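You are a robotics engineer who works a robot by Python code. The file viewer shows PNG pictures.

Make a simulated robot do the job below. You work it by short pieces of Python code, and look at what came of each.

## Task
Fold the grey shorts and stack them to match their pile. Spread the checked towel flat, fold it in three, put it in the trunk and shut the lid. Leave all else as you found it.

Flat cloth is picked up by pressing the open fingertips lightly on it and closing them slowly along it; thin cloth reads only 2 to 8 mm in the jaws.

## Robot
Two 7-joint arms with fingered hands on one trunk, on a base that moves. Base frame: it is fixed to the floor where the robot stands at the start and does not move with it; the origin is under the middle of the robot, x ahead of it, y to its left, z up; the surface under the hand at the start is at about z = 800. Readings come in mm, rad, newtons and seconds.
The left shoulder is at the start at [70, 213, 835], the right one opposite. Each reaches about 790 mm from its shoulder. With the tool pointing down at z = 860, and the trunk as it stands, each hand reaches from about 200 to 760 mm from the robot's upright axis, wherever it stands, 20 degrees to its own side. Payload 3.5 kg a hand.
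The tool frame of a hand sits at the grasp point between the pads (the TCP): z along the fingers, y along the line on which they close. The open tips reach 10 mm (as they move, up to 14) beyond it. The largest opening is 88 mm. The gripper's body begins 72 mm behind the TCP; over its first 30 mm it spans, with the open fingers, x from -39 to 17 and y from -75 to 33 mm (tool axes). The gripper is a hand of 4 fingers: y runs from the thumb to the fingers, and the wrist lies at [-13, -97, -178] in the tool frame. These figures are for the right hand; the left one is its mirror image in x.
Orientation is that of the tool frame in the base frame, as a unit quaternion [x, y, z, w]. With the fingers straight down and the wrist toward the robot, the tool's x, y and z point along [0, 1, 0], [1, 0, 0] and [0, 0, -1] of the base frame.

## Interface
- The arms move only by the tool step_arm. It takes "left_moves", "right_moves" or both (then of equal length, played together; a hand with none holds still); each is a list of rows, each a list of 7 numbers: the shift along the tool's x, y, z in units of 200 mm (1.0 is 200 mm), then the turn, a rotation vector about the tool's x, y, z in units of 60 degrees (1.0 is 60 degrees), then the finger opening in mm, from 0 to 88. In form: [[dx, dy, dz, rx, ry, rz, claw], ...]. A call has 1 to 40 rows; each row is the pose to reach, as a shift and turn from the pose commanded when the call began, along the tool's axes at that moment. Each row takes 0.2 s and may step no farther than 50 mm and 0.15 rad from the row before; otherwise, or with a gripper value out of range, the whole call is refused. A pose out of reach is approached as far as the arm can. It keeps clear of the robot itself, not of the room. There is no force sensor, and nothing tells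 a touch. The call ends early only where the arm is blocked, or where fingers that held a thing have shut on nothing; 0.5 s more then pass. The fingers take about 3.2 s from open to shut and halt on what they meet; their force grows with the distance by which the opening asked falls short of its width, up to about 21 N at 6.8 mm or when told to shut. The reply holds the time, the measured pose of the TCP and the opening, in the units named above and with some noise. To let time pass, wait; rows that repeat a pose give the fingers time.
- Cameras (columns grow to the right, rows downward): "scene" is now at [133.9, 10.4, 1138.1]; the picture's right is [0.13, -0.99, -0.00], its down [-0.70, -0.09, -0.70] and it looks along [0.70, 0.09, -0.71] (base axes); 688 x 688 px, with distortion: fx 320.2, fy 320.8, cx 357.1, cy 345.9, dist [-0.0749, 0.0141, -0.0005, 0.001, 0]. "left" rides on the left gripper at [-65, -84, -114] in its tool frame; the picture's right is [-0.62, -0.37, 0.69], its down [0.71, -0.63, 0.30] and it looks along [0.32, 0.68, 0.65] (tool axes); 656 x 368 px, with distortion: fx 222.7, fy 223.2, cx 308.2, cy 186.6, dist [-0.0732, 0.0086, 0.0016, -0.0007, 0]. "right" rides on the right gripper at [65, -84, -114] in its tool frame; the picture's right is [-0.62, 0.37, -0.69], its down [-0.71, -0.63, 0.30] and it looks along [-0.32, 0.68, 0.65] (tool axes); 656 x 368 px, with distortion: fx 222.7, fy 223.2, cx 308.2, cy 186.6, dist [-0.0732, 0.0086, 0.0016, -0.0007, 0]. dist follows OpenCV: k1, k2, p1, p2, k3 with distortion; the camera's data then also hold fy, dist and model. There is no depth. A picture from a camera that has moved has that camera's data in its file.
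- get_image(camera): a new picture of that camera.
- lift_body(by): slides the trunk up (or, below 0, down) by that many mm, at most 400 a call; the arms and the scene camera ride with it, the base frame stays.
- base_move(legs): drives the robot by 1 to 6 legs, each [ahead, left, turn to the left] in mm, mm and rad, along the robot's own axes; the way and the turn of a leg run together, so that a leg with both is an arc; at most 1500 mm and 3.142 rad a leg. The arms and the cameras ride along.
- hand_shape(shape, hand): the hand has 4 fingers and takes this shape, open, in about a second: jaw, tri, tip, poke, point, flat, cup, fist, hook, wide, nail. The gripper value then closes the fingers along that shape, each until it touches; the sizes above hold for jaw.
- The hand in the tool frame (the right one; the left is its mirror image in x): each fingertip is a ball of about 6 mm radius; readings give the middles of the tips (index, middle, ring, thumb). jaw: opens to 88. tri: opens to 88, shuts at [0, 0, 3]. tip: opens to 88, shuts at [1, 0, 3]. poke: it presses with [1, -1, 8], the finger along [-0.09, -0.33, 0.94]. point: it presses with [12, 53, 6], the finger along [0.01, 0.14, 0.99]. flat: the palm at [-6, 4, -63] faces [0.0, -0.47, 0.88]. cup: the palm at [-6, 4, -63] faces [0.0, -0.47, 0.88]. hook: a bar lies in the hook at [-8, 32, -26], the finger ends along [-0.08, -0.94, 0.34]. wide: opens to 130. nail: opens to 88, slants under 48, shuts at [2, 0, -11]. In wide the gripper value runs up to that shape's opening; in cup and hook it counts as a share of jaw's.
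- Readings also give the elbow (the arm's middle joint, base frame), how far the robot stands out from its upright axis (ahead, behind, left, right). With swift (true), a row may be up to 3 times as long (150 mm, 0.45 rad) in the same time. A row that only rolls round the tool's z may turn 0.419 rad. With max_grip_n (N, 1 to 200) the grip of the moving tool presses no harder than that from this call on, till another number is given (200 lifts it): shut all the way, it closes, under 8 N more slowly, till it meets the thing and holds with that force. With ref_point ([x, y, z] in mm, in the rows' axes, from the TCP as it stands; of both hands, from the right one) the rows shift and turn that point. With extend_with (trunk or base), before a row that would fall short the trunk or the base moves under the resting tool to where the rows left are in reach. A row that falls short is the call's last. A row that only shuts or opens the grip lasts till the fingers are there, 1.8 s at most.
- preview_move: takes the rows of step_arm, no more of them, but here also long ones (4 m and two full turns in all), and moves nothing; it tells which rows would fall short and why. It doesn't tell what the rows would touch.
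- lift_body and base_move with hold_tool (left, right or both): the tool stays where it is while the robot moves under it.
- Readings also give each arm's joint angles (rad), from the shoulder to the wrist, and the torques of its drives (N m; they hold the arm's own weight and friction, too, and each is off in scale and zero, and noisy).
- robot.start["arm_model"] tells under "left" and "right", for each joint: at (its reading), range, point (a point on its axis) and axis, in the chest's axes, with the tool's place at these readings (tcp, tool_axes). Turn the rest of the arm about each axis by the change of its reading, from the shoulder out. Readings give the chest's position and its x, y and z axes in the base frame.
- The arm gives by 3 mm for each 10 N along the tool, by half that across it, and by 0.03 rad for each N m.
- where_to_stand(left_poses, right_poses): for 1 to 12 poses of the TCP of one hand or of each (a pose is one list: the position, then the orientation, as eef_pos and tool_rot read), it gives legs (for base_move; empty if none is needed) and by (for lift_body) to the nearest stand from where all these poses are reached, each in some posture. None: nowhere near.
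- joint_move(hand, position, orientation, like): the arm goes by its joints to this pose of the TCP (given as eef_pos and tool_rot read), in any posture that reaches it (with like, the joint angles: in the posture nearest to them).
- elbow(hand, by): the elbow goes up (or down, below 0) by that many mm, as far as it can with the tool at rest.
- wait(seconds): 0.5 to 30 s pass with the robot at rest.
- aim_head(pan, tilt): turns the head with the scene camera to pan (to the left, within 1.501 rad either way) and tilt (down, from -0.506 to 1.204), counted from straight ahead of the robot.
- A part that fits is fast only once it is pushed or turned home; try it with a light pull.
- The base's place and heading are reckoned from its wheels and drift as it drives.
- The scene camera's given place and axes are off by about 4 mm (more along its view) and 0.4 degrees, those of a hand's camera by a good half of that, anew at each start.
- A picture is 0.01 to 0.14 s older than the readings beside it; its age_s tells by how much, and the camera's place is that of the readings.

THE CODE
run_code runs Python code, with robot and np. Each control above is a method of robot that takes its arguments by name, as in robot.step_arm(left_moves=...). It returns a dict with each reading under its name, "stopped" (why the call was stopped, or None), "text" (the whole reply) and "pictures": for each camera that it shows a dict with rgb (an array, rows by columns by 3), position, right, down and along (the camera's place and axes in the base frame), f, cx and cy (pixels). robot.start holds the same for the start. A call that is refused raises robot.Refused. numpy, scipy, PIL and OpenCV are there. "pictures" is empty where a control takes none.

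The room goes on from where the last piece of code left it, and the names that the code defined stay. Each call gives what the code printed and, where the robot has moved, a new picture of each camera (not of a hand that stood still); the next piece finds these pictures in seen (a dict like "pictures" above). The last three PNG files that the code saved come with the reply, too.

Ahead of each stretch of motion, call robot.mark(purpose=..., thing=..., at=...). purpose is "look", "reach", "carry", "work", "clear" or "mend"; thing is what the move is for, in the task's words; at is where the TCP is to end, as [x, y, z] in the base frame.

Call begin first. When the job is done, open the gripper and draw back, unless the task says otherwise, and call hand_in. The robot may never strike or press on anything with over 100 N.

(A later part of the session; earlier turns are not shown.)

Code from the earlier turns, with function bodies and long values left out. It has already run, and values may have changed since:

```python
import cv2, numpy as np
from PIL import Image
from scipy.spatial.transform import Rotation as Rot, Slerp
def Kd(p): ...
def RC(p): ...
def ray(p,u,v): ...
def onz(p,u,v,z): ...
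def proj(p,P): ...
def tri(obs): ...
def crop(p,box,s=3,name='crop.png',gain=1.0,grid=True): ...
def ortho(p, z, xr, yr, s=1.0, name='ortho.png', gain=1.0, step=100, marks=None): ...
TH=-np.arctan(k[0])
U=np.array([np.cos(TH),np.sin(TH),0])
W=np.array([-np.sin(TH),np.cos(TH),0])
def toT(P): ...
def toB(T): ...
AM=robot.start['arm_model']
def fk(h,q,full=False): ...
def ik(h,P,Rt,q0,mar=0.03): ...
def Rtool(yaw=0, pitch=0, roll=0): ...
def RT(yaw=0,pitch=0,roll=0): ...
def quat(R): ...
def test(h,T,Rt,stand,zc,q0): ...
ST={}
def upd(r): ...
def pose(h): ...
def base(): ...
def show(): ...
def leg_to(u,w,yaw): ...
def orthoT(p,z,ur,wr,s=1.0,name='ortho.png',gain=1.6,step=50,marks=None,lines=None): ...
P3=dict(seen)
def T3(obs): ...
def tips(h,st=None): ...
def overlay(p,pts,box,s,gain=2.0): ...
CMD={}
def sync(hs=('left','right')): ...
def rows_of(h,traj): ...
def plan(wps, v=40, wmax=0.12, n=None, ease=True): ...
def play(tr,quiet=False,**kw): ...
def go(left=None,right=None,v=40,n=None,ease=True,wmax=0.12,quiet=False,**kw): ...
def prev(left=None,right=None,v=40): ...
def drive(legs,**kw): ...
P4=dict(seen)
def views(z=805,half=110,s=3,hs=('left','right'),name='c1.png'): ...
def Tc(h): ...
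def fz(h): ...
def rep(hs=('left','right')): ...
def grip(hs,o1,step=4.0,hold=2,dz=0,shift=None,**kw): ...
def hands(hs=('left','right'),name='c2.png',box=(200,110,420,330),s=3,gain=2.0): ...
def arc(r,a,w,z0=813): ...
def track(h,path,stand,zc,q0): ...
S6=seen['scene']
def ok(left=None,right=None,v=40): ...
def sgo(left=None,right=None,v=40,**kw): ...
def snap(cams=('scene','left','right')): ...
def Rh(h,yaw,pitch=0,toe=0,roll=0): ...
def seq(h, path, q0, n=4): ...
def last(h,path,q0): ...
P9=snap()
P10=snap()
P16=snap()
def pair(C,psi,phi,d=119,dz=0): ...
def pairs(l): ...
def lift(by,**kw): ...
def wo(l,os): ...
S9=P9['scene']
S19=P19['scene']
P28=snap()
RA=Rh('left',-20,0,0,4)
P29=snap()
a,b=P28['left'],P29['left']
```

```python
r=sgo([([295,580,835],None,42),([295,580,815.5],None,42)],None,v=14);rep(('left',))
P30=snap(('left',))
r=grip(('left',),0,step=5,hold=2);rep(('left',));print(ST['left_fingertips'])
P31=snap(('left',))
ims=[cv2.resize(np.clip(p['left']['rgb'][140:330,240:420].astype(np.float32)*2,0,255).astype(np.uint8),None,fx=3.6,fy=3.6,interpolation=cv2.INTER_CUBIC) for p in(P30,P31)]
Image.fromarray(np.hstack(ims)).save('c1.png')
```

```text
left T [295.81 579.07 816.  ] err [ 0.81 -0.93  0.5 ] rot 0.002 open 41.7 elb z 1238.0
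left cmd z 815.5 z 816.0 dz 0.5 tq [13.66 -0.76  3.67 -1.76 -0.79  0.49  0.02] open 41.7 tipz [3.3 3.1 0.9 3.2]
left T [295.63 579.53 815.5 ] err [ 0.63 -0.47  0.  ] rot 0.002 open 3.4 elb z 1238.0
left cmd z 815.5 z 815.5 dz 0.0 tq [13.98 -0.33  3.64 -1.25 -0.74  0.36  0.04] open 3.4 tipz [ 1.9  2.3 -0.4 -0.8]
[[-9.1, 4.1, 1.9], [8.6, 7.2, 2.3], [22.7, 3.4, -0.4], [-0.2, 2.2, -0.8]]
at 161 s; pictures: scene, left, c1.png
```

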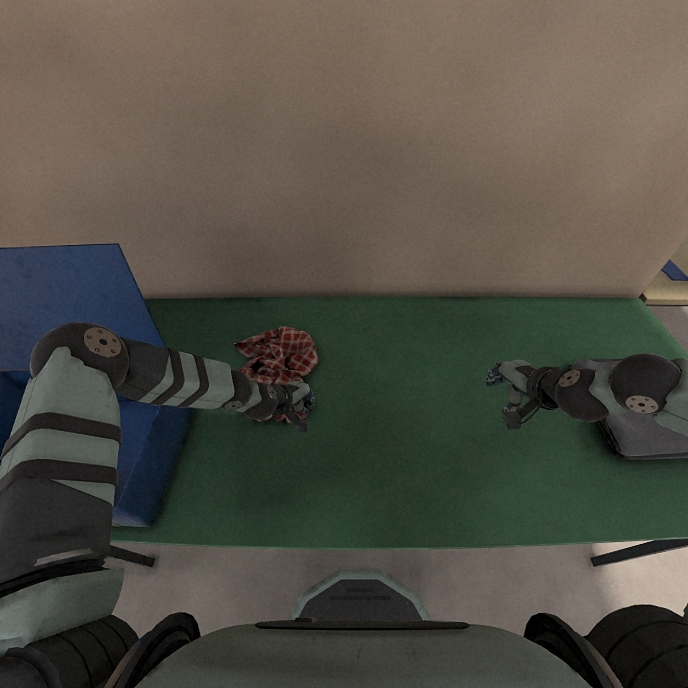

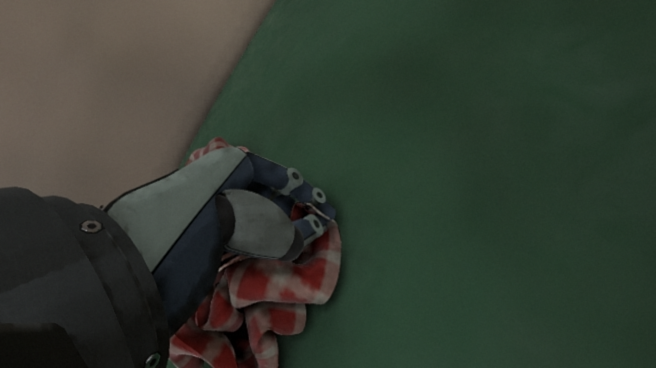

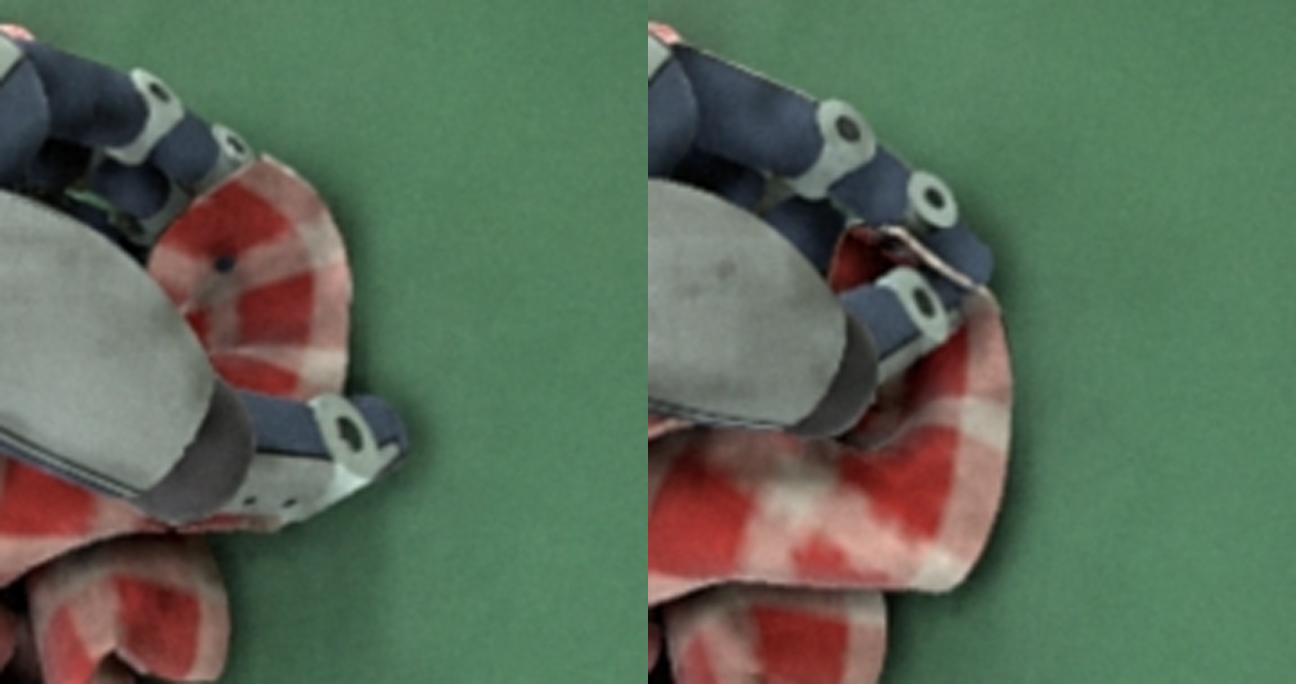

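```python
robot.mark(purpose='work',thing='checked towel',at=toB([330,500,1340]).tolist())
r=sgo([([300,575,900],RA,None),([320,545,1120],RT(-15,20),None),([335,500,1340],RT(-10,45),None)],None,v=34)
P32=snap()
crop(P32['scene'],(200,140,460,480),3,'c1.png',gain=2.0)
```

```text
left T [ 334.8  499.3 1338.8] err [-0.2 -0.7 -1.2] rot 0.004 open 1.1 elb z 1469.1
at 166 s; pictures: scene, left, c1.png
```

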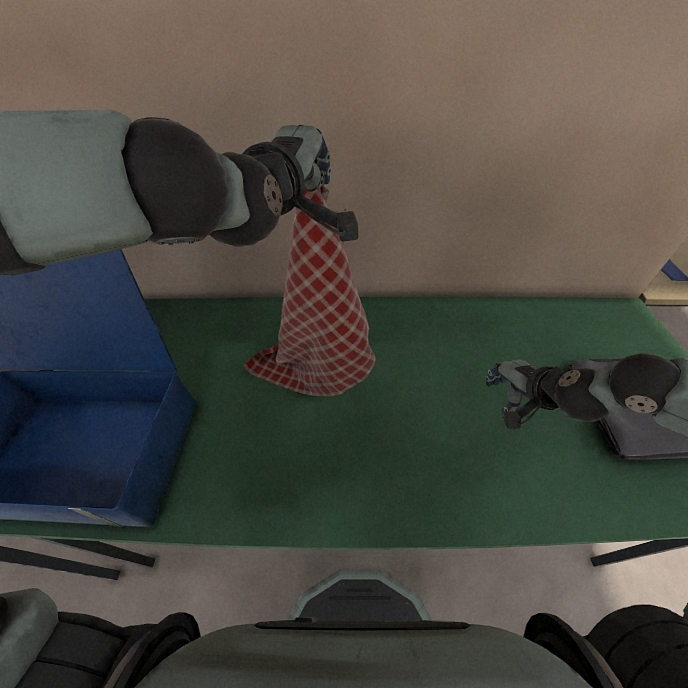

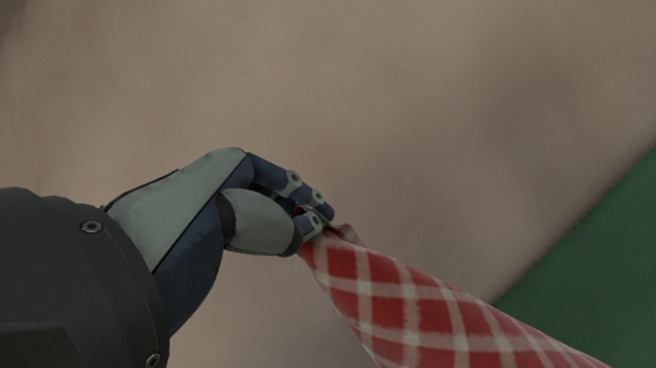

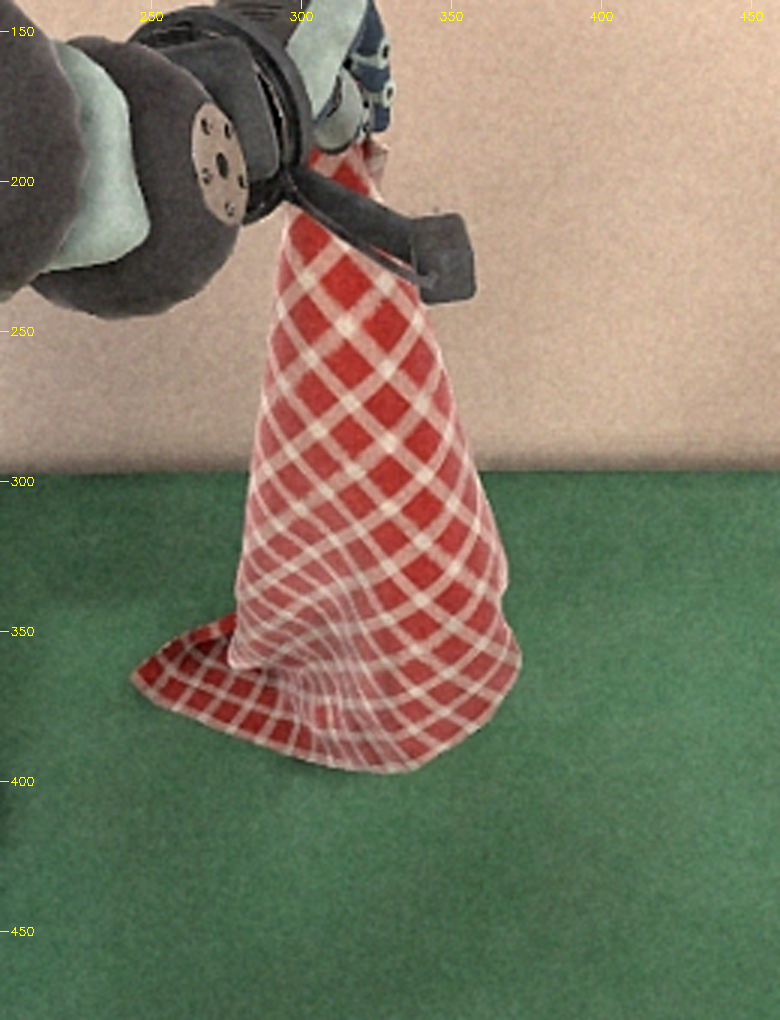

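```python
print('B',toT(onz(P32['scene'],244,366,803)))
r=sgo([([290,490,1385],RT(-60,48),None),([250,470,1420],RT(-115,50),None)],None,v=30,wmax=0.14)
P33=snap()
crop(P33['scene'],(230,100,490,480),2.8,'c1.png',gain=2.0)
```

```text
B [431.38 766.67 803.  ]
left T [ 249.33  469.35 1419.8 ] err [-0.67 -0.65 -0.2 ] rot 0.003 open 0.6 elb z 1311.0
at 173 s; pictures: scene, left, c1.png
```

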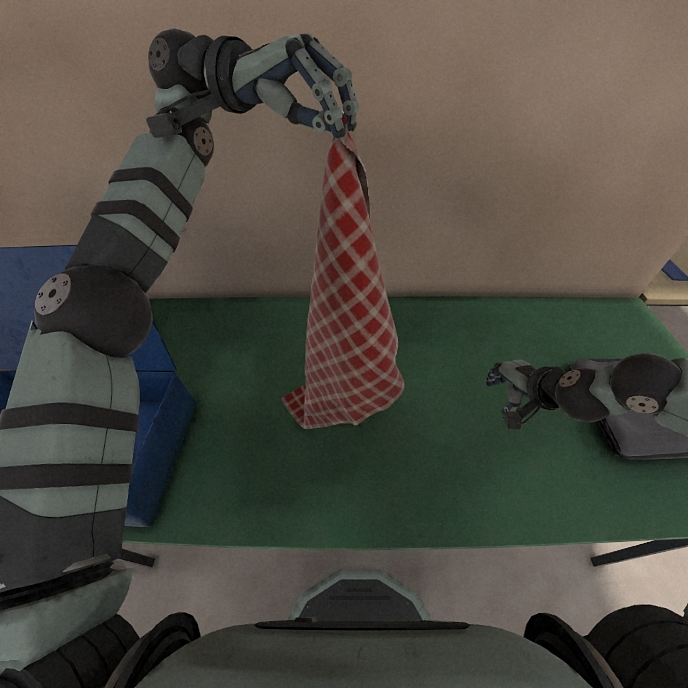

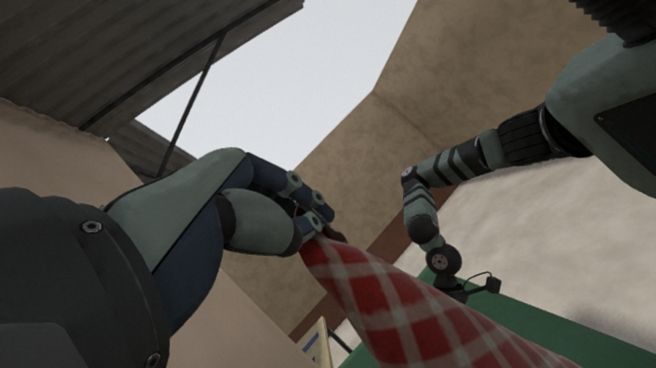

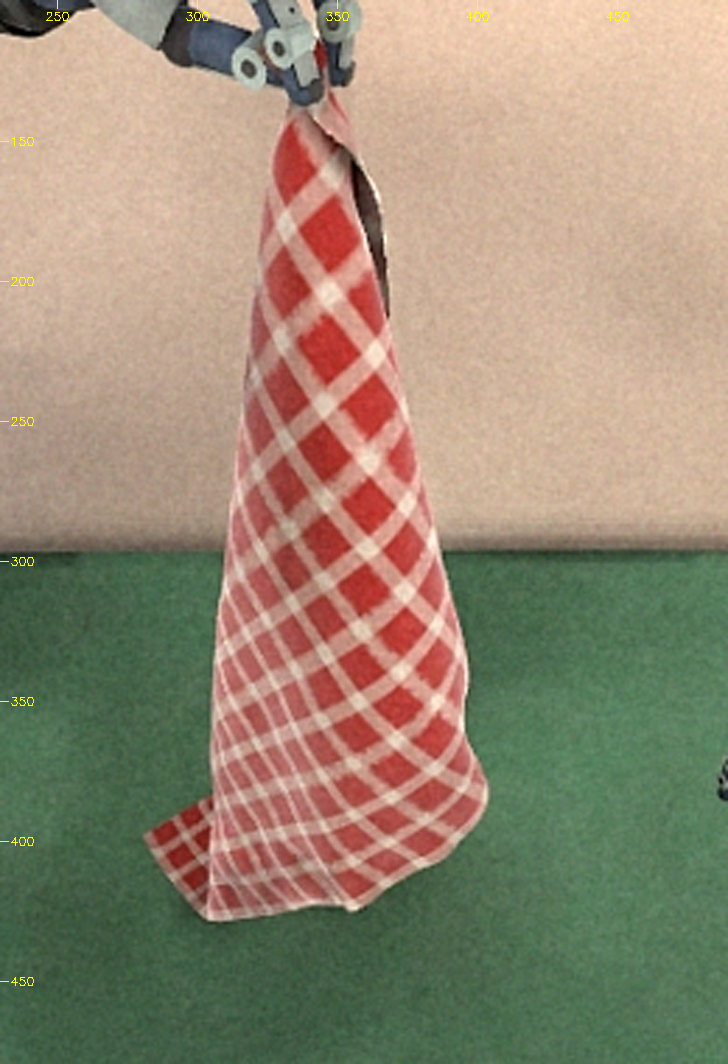

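```python
r=sgo([([245,470,1555],RT(-115,58),None)],None,v=26)
upd(robot.wait(seconds=1.0))
P34=snap()
crop(P34['scene'],(230,20,490,460),2.4,'c1.png',gain=2.0)
```

```text
PREVIEW 6 rows: left hand would fall short: row 2, 3, 4, 5, 6 (row 2: the arm would meet the robot's body; short by 28.0 mm and 0.035 rad; no clear posture reaches the last pose from here; it does with the base 100.0 mm ahead and 0.0 to the left; it does with the tool turned by [-0.209, -0.192, 0.436] rad about the base axes; with extend_with the robot looks for a place from which the rows are in reach)
left fingertips at the last pose, as now bent (base frame): [[753.0, 207.0, 1557.0], [763.0, 193.0, 1560.0], [775.0, 187.0, 1556.0], [760.0, 204.0, 1559.0]]
Traceback (most recent call last):
  File "code72", line 2, in <module>
    r=sgo([([245,470,1555],RT(-115,58),None)],None,v=26)
  File "code23", line 13, in sgo
    raise RuntimeError('not in reach')
RuntimeError: not in reach
at 174 s; pictures: scene
```

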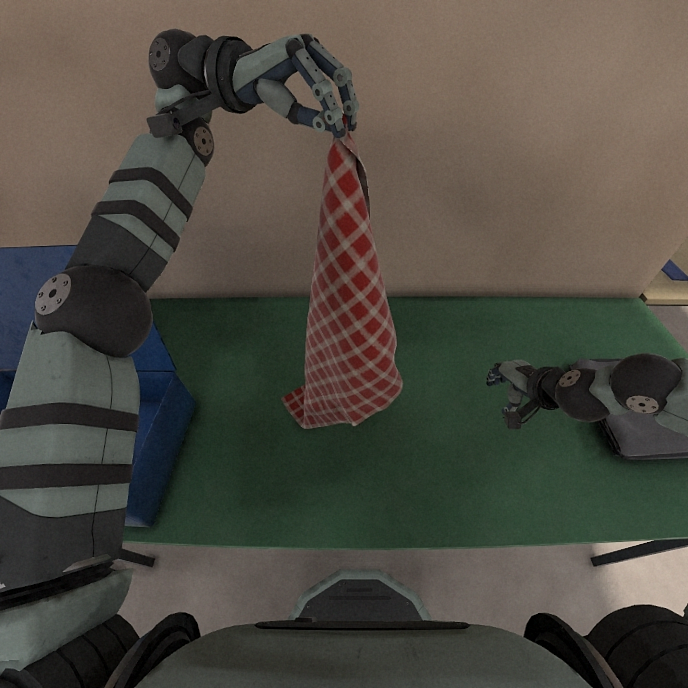

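```python
print(ST['trunk travel left (down, up)'],ST['left_joint angles'],ST['left_fingertips'])
lift(62)
for T,yaw,p in [([200,470,1550],-115,60),([190,470,1550],-110,70),([220,470,1550],-100,65)]:
    print(T,yaw,p,ok([(T,RT(yaw,p),None)]))
```

```text
[-771.0, 69.0] [1.909, 0.211, 1.773, 0.538, -0.597, -1.7, -0.55] [[-6.9, 4.2, 1.7], [9.9, 8.0, 3.4], [22.9, 1.8, 1.2], [-0.1, 3.7, -0.7]]
[200, 470, 1550] -115 60 True
[190, 470, 1550] -110 70 True
[220, 470, 1550] -100 65 True
at 176 s; pictures: scene, right, left
```

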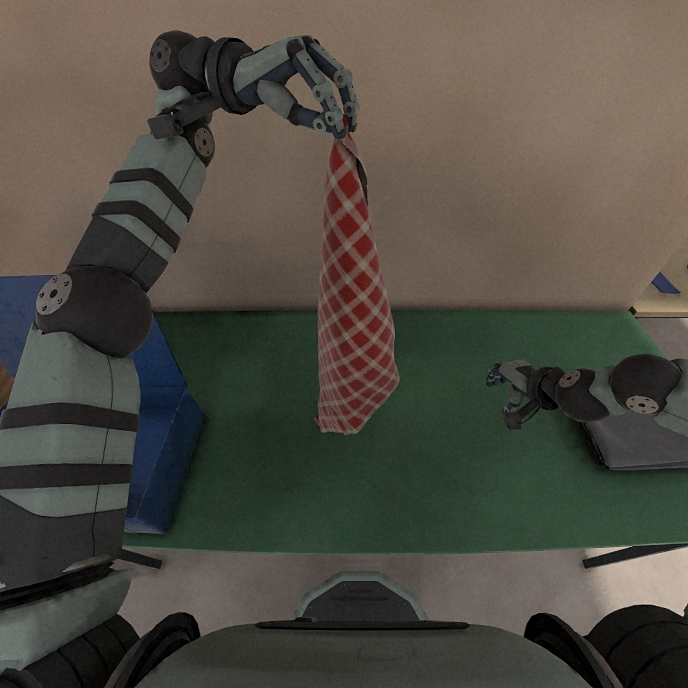

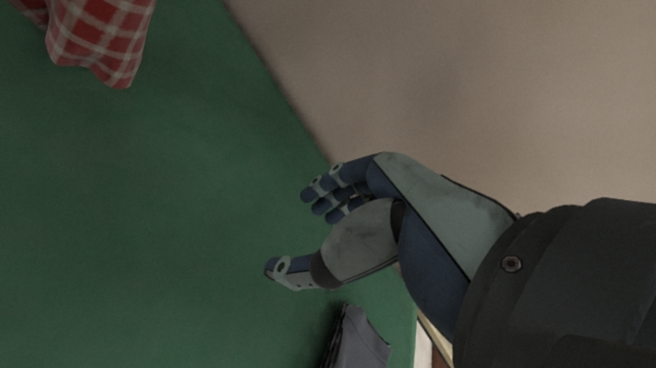

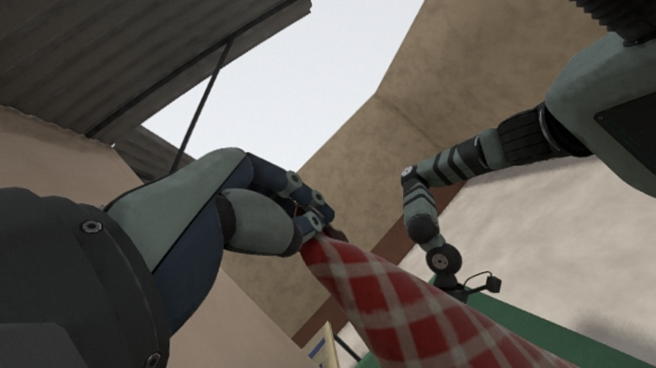

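```python
L=[([205,470,1565],RT(-115,62),None)];R_=[([240,235,1120],RT(65,40),60)]
r=sgo(L,R_,v=22)
upd(robot.wait(seconds=1.0))
P34=snap()
crop(P34['scene'],(230,20,490,480),2.3,'c1.png',gain=2.0)
crop(P34['right'],(0,0,656,368),2,'c2.png',gain=1.8)
```

```text
left T [ 203.67  469.88 1565.5 ] err [-1.33 -0.12  0.5 ] rot 0.008 open 0.3 elb z 1386.9
right T [ 239.13  235.39 1119.9 ] err [-0.87  0.39 -0.1 ] rot 0.004 open 62.2 elb z 1288.2
at 184 s; pictures: scene, right, left, c1.png, c2.png
```

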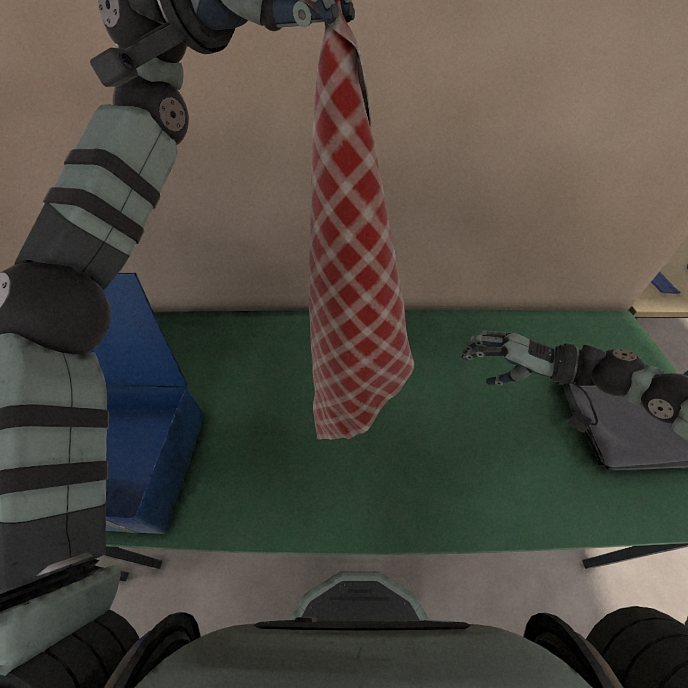

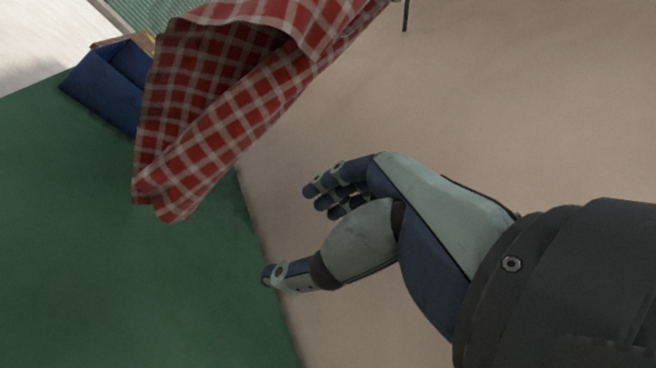

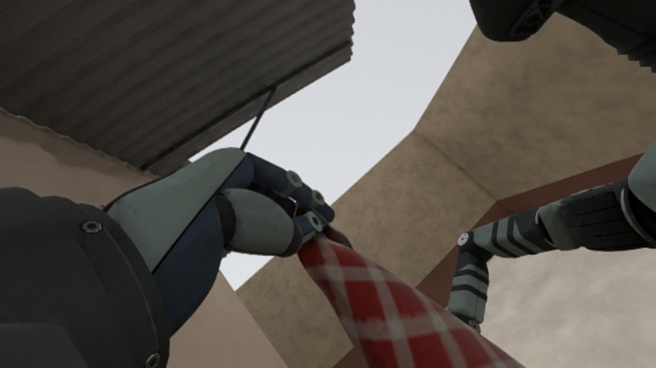

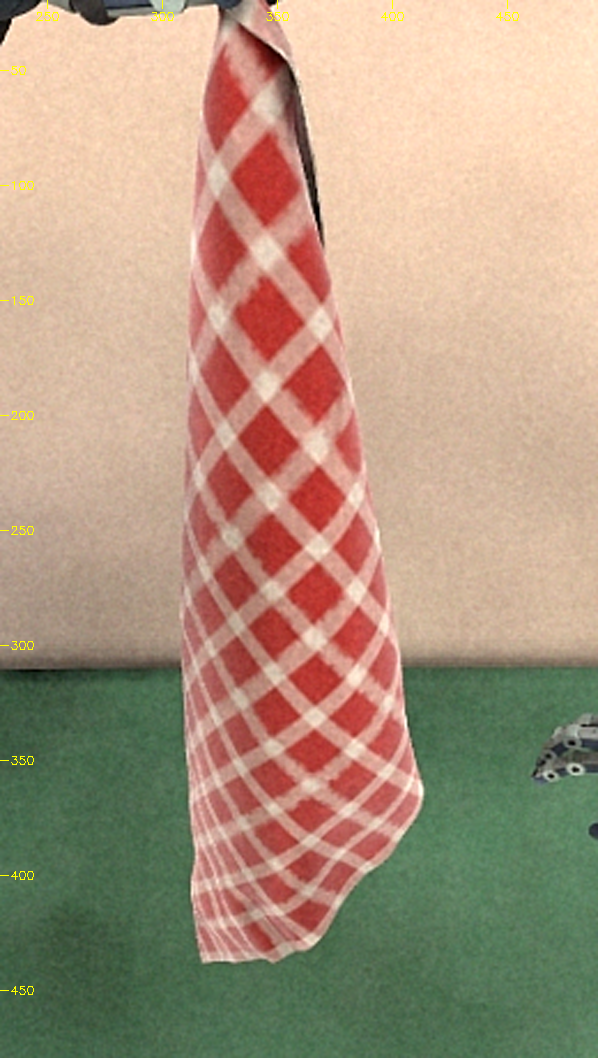

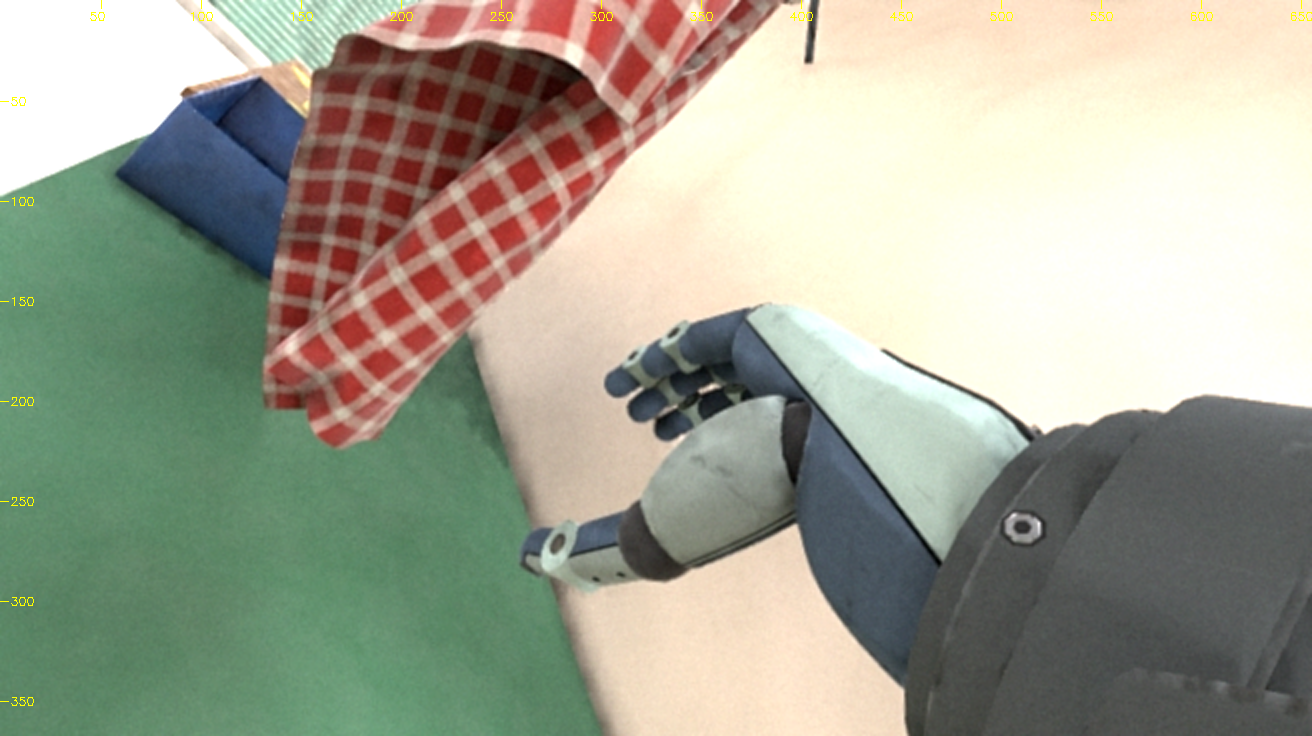

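```python
p=P34['right'];o=np.array(p['position']);print('cam',toT(o))
A=np.array(ST['left_eef_pos'])
for nm,uv in [('corner',(314,60)),('bend',(288,33)),('edge mid',(245,21)),('bend2',(170,18)),('B',(132,204)),('other',(170,223))]:
    d=ray(p,*uv);print(nm,uv)
    for t in(200,250,300,350,400,450):
        X=o+d*t;print('   ',t,toT(X).round(),'dist to hand',round(np.linalg.norm(X-A)),'scene px',proj(P34['scene'],X)[0].round())
crop(p,(150,0,420,130),5,'c1.png',gain=1.8)
```

```text
cam [ 123.96  137.78 1153.  ]
corner (314, 60)
    200 [ 193.  317. 1210.] dist to hand 387 scene px [447. 352.]
    250 [ 210.  361. 1224.] dist to hand 358 scene px [417. 337.]
    300 [ 227.  406. 1238.] dist to hand 334 scene px [386. 322.]
    350 [ 244.  451. 1253.] dist to hand 316 scene px [356. 306.]
    400 [ 262.  496. 1267.] dist to hand 305 scene px [325. 291.]
    450 [ 279.  540. 1281.] dist to hand 302 scene px [295. 276.]
bend (288, 33)
    200 [ 167.  326. 1205.] dist to hand 390 scene px [443. 368.]
    250 [ 178.  373. 1218.] dist to hand 362 scene px [411. 356.]
    300 [ 189.  420. 1231.] dist to hand 338 scene px [378. 344.]
    350 [ 200.  467. 1244.] dist to hand 321 scene px [344. 332.]
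    400 [ 211.  514. 1257.] dist to hand 311 scene px [310. 320.]
    450 [ 222.  561. 1270.] dist to hand 309 scene px [276. 308.]
edge mid (245, 21)
    200 [ 144.  334. 1185.] dist to hand 409 scene px [437. 390.]
    250 [ 150.  383. 1193.] dist to hand 387 scene px [403. 384.]
    300 [ 155.  432. 1200.] dist to hand 370 scene px [369. 377.]
    350 [ 160.  482. 1208.] dist to hand 360 scene px [334. 371.]
    400 [ 165.  531. 1216.] dist to hand 357 scene px [298. 364.]
    450 [ 170.  580. 1224.] dist to hand 360 scene px [263. 358.]
bend2 (170, 18)
    200 [ 115.  337. 1145.] dist to hand 450 scene px [433. 422.]
    250 [ 112.  387. 1143.] dist to hand 440 scene px [399. 424.]
    300 [ 110.  437. 1141.] dist to hand 436 scene px [365. 426.]
    350 [ 108.  487. 1139.] dist to hand 437 scene px [331. 428.]
    400 [ 106.  537. 1137.] dist to hand 444 scene px [297. 430.]
    450 [ 103.  587. 1136.] dist to hand 457 scene px [263. 431.]
B (132, 204)
    200 [ 174.  293. 1038.] dist to hand 557 scene px [442. 420.]
    250 [ 187.  332. 1009.] dist to hand 574 scene px [418. 422.]
    300 [200. 371. 980.] dist to hand 594 scene px [396. 423.]
    350 [212. 410. 951.] dist to hand 617 scene px [376. 424.]
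    400 [225. 449. 922.] dist to hand 644 scene px [357. 425.]
    450 [237. 488. 894.] dist to hand 673 scene px [341. 426.]
other (170, 223)
    200 [ 202.  286. 1043.] dist to hand 554 scene px [444. 406.]
    250 [ 221.  322. 1015.] dist to hand 570 scene px [421. 404.]
    300 [241. 359. 988.] dist to hand 589 scene px [400. 403.]
    350 [260. 396. 960.] dist to hand 612 scene px [381. 402.]
    400 [280. 433. 933.] dist to hand 638 scene px [364. 401.]
    450 [299. 470. 905.] dist to hand 667 scene px [349. 400.]
at 184 s; pictures: c1.png
```

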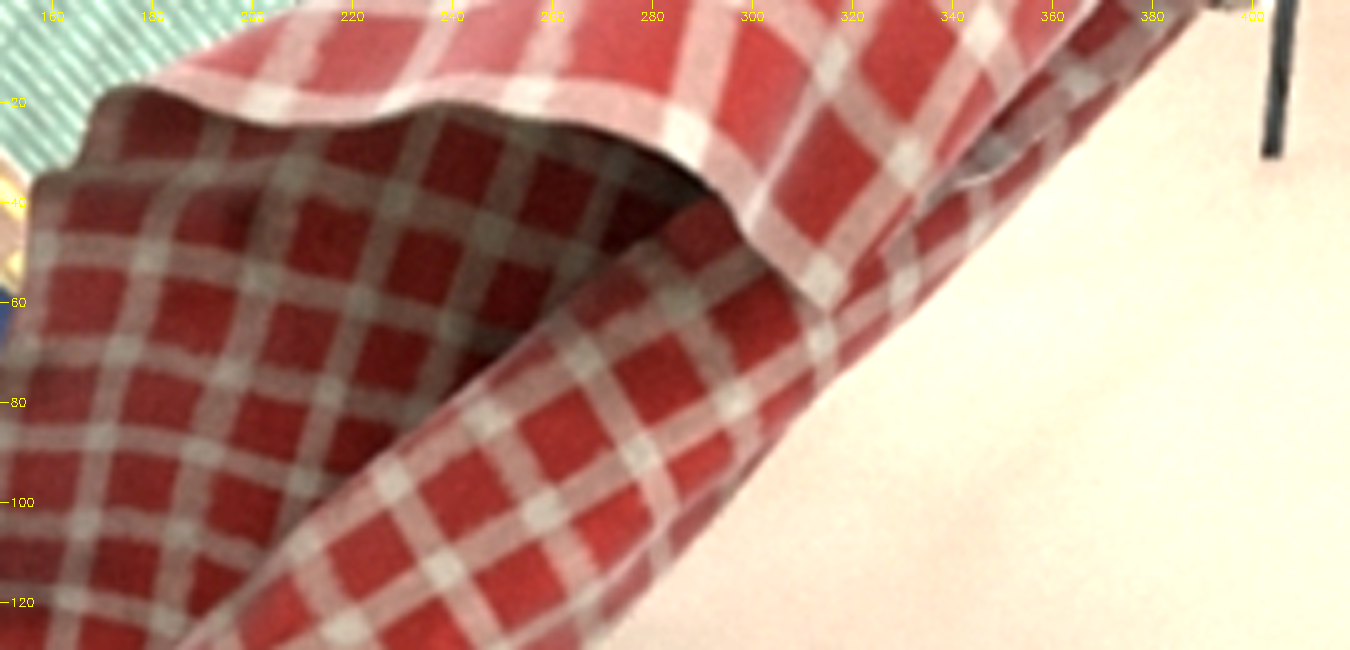

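```python
MT=np.array([U,W,[0,0,1.]]).T
def Rzy(z,y):
    z=np.array(z,float);z/=np.linalg.norm(z);y=np.array(y,float);y-=z*(y@z);y/=np.linalg.norm(y)
    return MT@np.array([np.cross(y,z),y,z]).T
def hd(a,e=0): return np.array([np.cos(np.radians(a))*np.cos(np.radians(e)),np.sin(np.radians(a))*np.cos(np.radians(e)),np.sin(np.radians(e))])
b=base();stn=(*toT([b[0],b[1],0])[:2],np.degrees(b[2]-TH));zc=ST['chest position'][2]
def allik(h,T,R,st=None,z=None,n=24):
    st=st or stn;z=z or zc;rg=np.array(AM[h]['range']);rs=np.random.RandomState(0);out=[]
    for i in range(n):
        q,e,er,el=test(h,T,R,st,z,rg[:,0]+(rg[:,1]-rg[:,0])*rs.uniform(.15,.85,7))
        if e<1 and er<.01: out.append((round(float(np.minimum(q-rg[:,0],rg[:,1]-q).min()),2),q.round(2),el.round()))
    out.sort(key=lambda x:-x[0]);return out
print(ST['right_joint angles'])
for nm,R in [('below70',Rzy(hd(20,70),hd(110))),('below50',Rzy(hd(20,50),hd(110))),('below90',Rzy(hd(20,90),hd(110))),('below110',Rzy(hd(20,115),hd(110))),('behind150',Rzy(hd(20,150),hd(110))),('behind180',Rzy(hd(10,180),hd(100)))]:
    print(nm,'turn',round(np.degrees(Rot.from_matrix(R@CMD['right'][1].T).magnitude())))
    for o in allik('right',[208,390,1248],R,n=14)[:3]:print('   ',*o)
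```

```text
[2.035, 1.372, 0.805, 1.904, -0.03, -0.613, -1.761]
below70 turn 148
    0.58 [ 0.81  0.74  1.74  1.82 -0.89 -0.79  2.02] [   2.   61. 1111.]
    0.55 [ 0.63  0.71  2.02  1.85 -0.62 -0.84  1.92] [ -22.   66. 1085.]
    0.55 [ 0.64  0.71  2.01  1.85 -0.62 -0.84  1.92] [ -21.   66. 1085.]
below50 turn 130
    0.42 [ 1.15  0.91  1.29  2.09 -0.99 -0.39  2.16] [   7.   22. 1182.]
    0.42 [ 1.1   0.92  1.36  2.09 -0.94 -0.4   2.15] [   2.   20. 1175.]
    0.42 [ 1.04  0.93  1.45  2.1  -0.89 -0.41  2.13] [  -5.   19. 1167.]
below90 turn 165
    0.54 [ 0.7   0.49  2.03  1.51 -0.82 -1.21  1.94] [  11.  123. 1071.]
    0.47 [ 0.67  0.49  2.1   1.53 -0.7  -1.23  1.87] [   6.  122. 1066.]
    0.38 [ 0.78  0.48  1.87  1.45 -1.09 -1.16  2.12] [  26.  126. 1083.]
below110 turn 173
    0.27 [ 0.88  0.33  2.28  1.16  0.47 -1.73  0.71] [  58.  165. 1102.]
    0.26 [ 0.79  0.29  2.31  1.2  -0.11 -1.71  1.25] [  44.  176. 1081.]
    0.26 [ 0.91  0.33  2.26  1.14  0.58 -1.75  0.59] [  63.  165. 1109.]
behind150 turn 143
behind180 turn 112
at 184 s; pictures: none, as the robot has not moved
```

```python
for yh,e in [(80,-45),(95,-45),(110,-45),(95,-55),(110,-55)]:
    R=Rzy(hd(yh+90,e),hd(yh))
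    print(yh,e,'turn',round(np.degrees(Rot.from_matrix(R@CMD['right'][1].T).magnitude())))
    print('  ',seq('right',[(toT(CMD['right'][0]),CMD['right'][1],stn,zc),([270,400,1270],R,stn,zc),([208,392,1248],R,stn,zc)],ST['right_joint angles'],6)[1:])
    print('  ',ok(None,[([280,330,1240],R,44),([270,410,1275],R,44),([208,392,1248],R,44)]))
```

```text
80 -45 turn 65
   ['[ 270  400 1270] err 0.0 q [ 1.97  0.2   0.98  0.68  0.11 -1.76 -0.76] el [ 102.  203. 1371.] m 0.25', '[ 208  392 1248] err 0.0 q [ 2.12  0.46  0.96  1.27  0.14 -1.46 -0.79] el [  69.  130. 1400.] m 0.55']
   True
95 -45 turn 73
   ['[ 270  400 1270] err 16.5 q [ 1.9   0.07  0.97  0.48  0.   -2.   -0.81] el [ 110.  241. 1352.] m 0.01', '[ 208  392 1248] err 7.4 q [ 2.05  0.3   0.93  1.05 -0.   -1.72 -0.82] el [  89.  173. 1390.] m 0.28']
PREVIEW 17 rows: right hand would fall short: row 11, 12, 13, 14, 15 (row 11: the arm would meet the robot's body; short by 16.0 mm and 0.105 rad; another posture of the arm reaches the last pose; with extend_with the robot looks for a place from which the rows are in reach)
right fingertips at the last pose, as now bent (base frame): [[702.0, 182.0, 1248.0], [712.0, 179.0, 1238.0], [724.0, 177.0, 1231.0], [686.0, 113.0, 1246.0]]
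   False
110 -45 turn 82
   ['[ 270  400 1270] err 49.4 q [ 1.97  0.08  0.9   0.66  0.   -2.   -0.99] el [ 104.  238. 1370.] m 0.01', '[ 208  392 1248] err 40.5 q [ 2.    0.14  0.89  0.84 -0.   -1.97 -1.  ] el [ 101.  222. 1379.] m 0.03']
PREVIEW 18 rows: right hand would fall short: row 11, 12, 13, 14, 15, 16, 17, 18 (row 11: the arm would meet the robot's body; short by 17.0 mm and 0.122 rad; another posture of the arm reaches the last pose; with extend_with the robot looks for a place from which the rows are in reach)
right fingertips at the last pose, as now bent (base frame): [[692.0, 182.0, 1248.0], [704.0, 182.0, 1238.0], [715.0, 182.0, 1231.0], [695.0, 111.0, 1246.0]]
   False
95 -55 turn 66
   ['[ 270  400 1270] err 0.1 q [ 1.95  0.05  0.89  0.46  0.02 -1.95 -0.95] el [ 106.  246. 1365.] m 0.06', '[ 208  392 1248] err 0.0 q [ 2.18  0.33  0.84  1.19 -0.   -1.58 -0.95] el [  71.  164. 1419.] m 0.43']
PREVIEW 16 rows: right hand would fall short: row 11, 12 (row 11: the arm would meet the robot's body; short by 18.0 mm and 0.105 rad; another posture of the arm reaches the last pose; with extend_with the robot looks for a place from which the rows are in reach)
right fingertips at the last pose, as now bent (base frame): [[702.0, 182.0, 1247.0], [714.0, 178.0, 1240.0], [726.0, 176.0, 1235.0], [686.0, 113.0, 1245.0]]
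   False
110 -55 turn 76
   ['[ 270  400 1270] err 26.2 q [ 1.99  0.04  0.84  0.56  0.   -2.   -1.13] el [ 102.  250. 1375.] m 0.01', '[ 208  392 1248] err 17.2 q [ 2.13  0.19  0.83  1.01 -0.   -1.81 -1.13] el [  85.  205. 1409.] m 0.20']
PREVIEW 17 rows: right hand would fall short: row 11, 12, 13, 14, 15, 16, 17 (row 11: the arm would meet the robot's body; short by 16.0 mm and 0.105 rad; another posture of the arm reaches the last pose; with extend_with the robot looks for a place from which the rows are in reach)
right fingertips at the last pose, as now bent (base frame): [[692.0, 182.0, 1247.0], [705.0, 182.0, 1239.0], [718.0, 182.0, 1235.0], [695.0, 111.0, 1245.0]]
   False
at 185 s; pictures: scene
```

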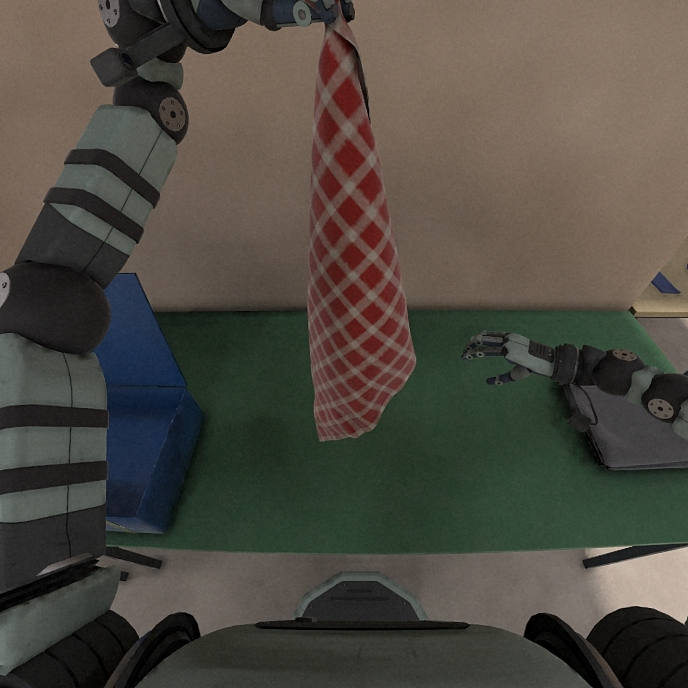

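```python
robot.mark(purpose='reach',thing='checked towel',at=toB([210,392,1250]).tolist())
RG=Rzy(hd(175,-48),hd(85))
r=sgo(None,[([268,270,1215],Rzy(hd(130,-48),hd(75,15)),52),([272,335,1268],RG,46)],v=26)
P35=snap()
crop(P35['right'],(100,0,500,368),2.8,'c1.png',gain=1.8)
```

```text
right T [ 271.1   335.54 1267.7 ] err [-0.9   0.54 -0.3 ] rot 0.003 open 46.2 elb z 1368.9
at 190 s; pictures: scene, right, c1.png
```

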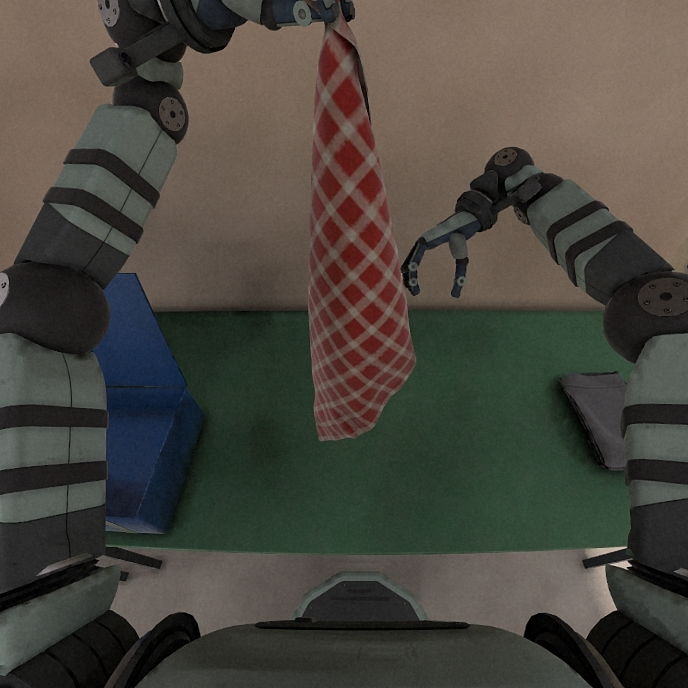

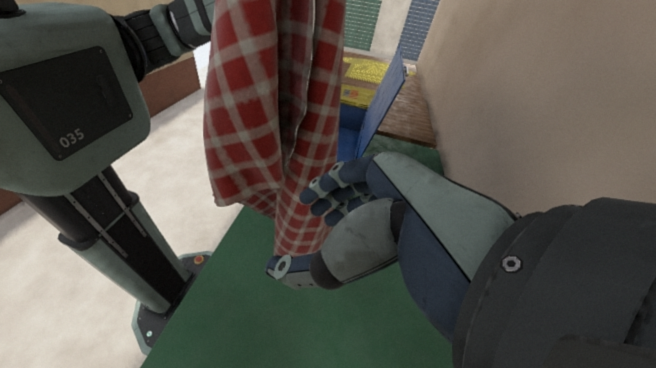

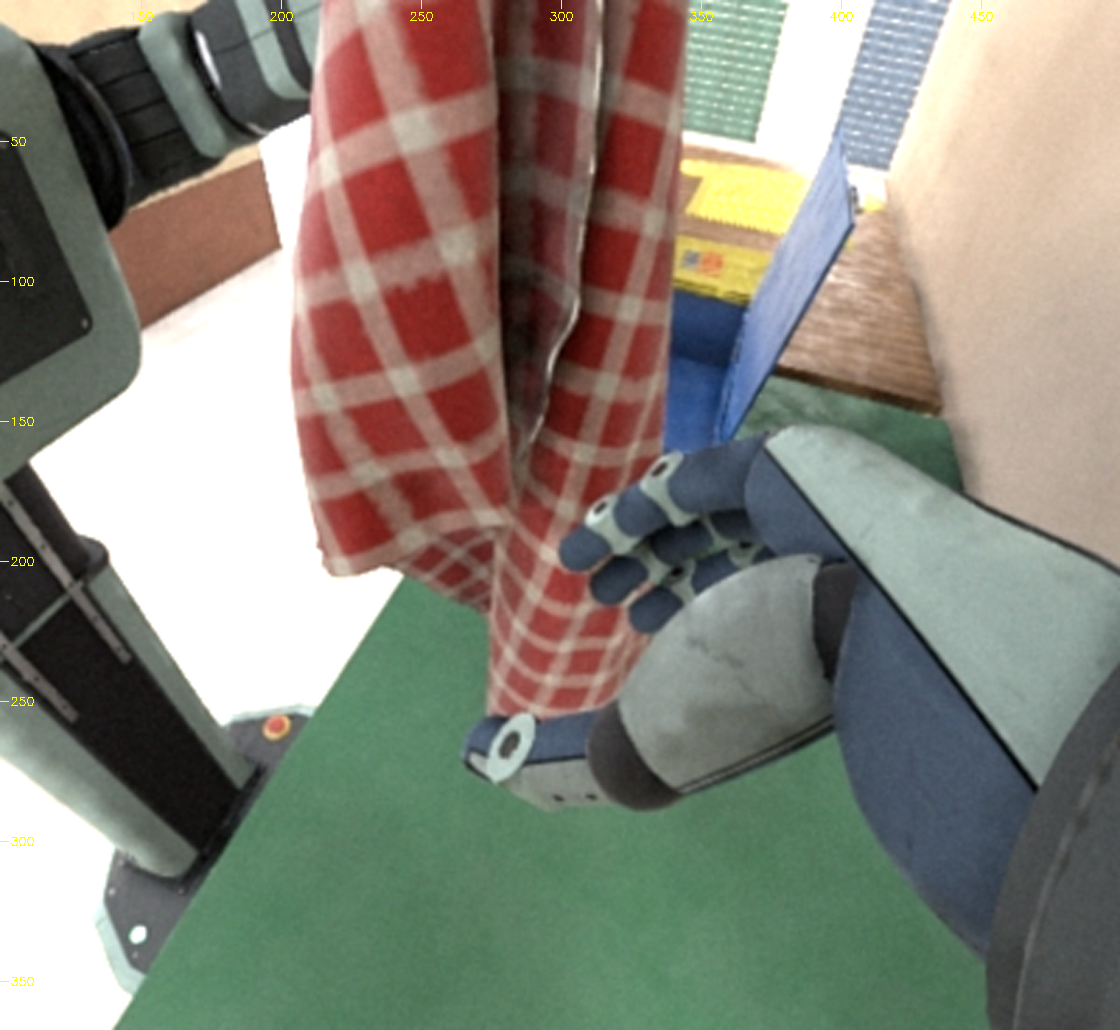

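```python
a,b_=P34['right'],P35['right']
print('corner',T3([(a,315,62),(b_,283,187)]))
print('cross1',T3([(a,299,43),(b_,253,188)]))
print('cross2',T3([(a,287,27),(b_,228,196)]))
print('edge up1',T3([(a,331,32),(b_,276,166)]))
print('bend',T3([(P35['scene'],415,368),(b_,216,204)]))
crop(b_,(190,90,350,260),6,'c1.png',gain=1.8)
o=np.array(b_['position']);print(toT(o))
for uv in[(278,100),(276,30),(305,110),(288,165),(340,100)]:
    d=ray(b_,*uv);print(uv,[toT(o+d*t).round() for t in(180,220,260,300)])
```

```text
corner (array([ 233.23,  401.92, 1234.81]), [5.5, 5.5])
cross1 (array([ 202.54,  395.2 , 1226.91]), [5.0, 5.0])
cross2 (array([ 179.96,  380.82, 1219.7 ]), [5.3, 5.3])
edge up1 (array([ 221.74,  399.78, 1264.44]), [10.6, 10.6])
bend (array([ 170.71,  370.29, 1205.96]), [3.7, 3.7])
[ 293.03  249.71 1395.3 ]
(278, 100) [array([ 231.,  402., 1322.]), array([ 217.,  436., 1306.]), array([ 203.,  470., 1290.]), array([ 190.,  503., 1273.])]
(276, 30) [array([ 224.,  413., 1366.]), array([ 209.,  450., 1359.]), array([ 193.,  486., 1353.]), array([ 178.,  522., 1346.])]
(305, 110) [array([ 252.,  406., 1317.]), array([ 242.,  441., 1299.]), array([ 233.,  476., 1282.]), array([ 224.,  511., 1265.])]
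(288, 165) [array([ 249.,  381., 1280.]), array([ 239.,  410., 1255.]), array([ 229.,  439., 1229.]), array([ 219.,  468., 1204.])]
(340, 100) [array([ 276.,  415., 1327.]), array([ 272.,  452., 1312.]), array([ 268.,  489., 1297.]), array([ 264.,  526., 1281.])]
at 190 s; pictures: c1.png
```

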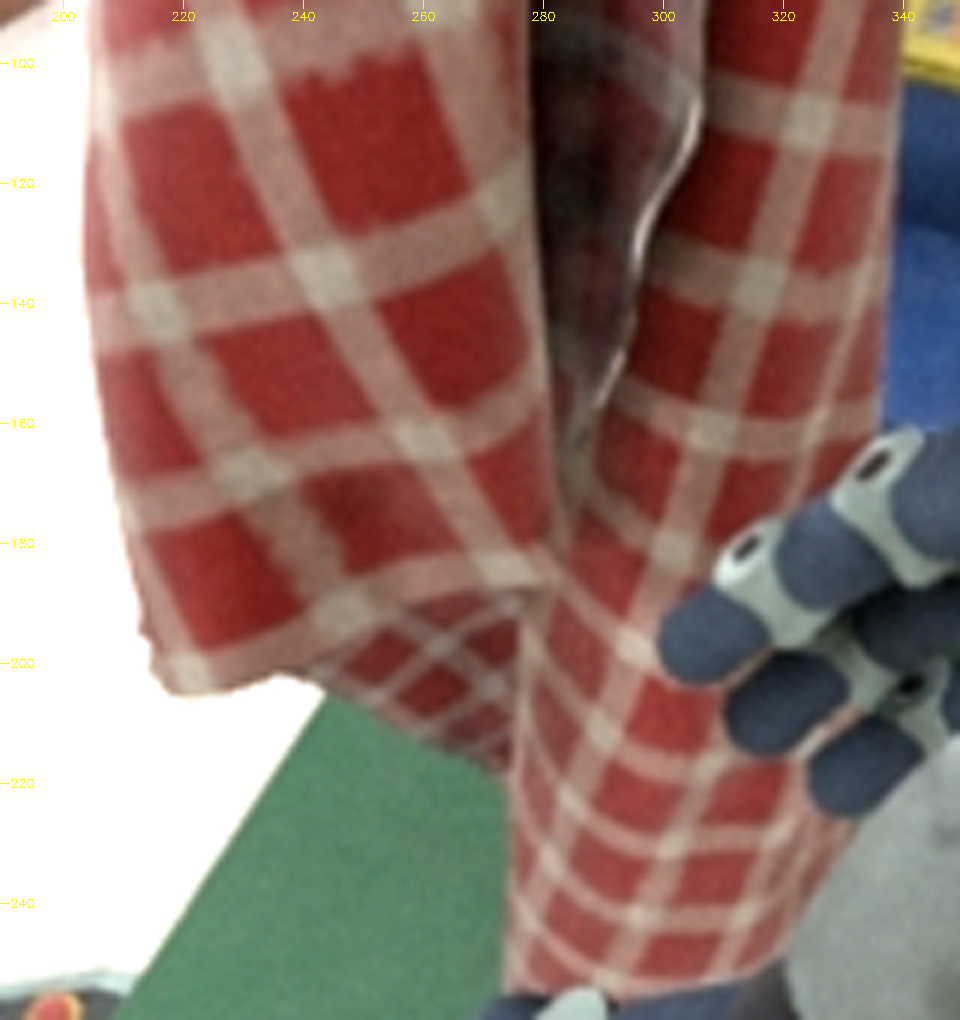

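```python
print([T3([(a,*uv),(b_,306,108)]) for uv in[(340,37),(347,36),(358,28),(333,42)]])
d=ray(b_,306,108);print([(toT(o+d*t).round(),proj(a,o+d*t)[0].round()) for t in(200,230,260,290)])
crop(a,(290,0,410,90),10,'c1.png',gain=1.8)
P36=snap(('right','scene'))
crop(P36['right'],(240,0,360,200),5.5,'c2.png',gain=2.4)
crop(P36['scene'],(300,0,420,160),6,'c3.png',gain=2.0)
```

```text
[(array([ 241.36,  447.13, 1298.94]), [0.3, 0.3]), (array([ 243.28,  437.74, 1303.89]), [1.0, 1.0]), (array([ 242.87,  424.32, 1312.96]), [5.6, 5.6]), (array([ 241.46,  456.44, 1292.52]), [2.8, 2.8])]
[(array([ 247.,  425., 1310.]), array([357.,  38.])), (array([ 241.,  451., 1297.]), array([337.,  38.])), (array([ 234.,  477., 1284.]), array([319.,  37.])), (array([ 227.,  503., 1271.]), array([303.,  37.]))]
at 191 s; pictures: c1.png, c2.png, c3.png
```

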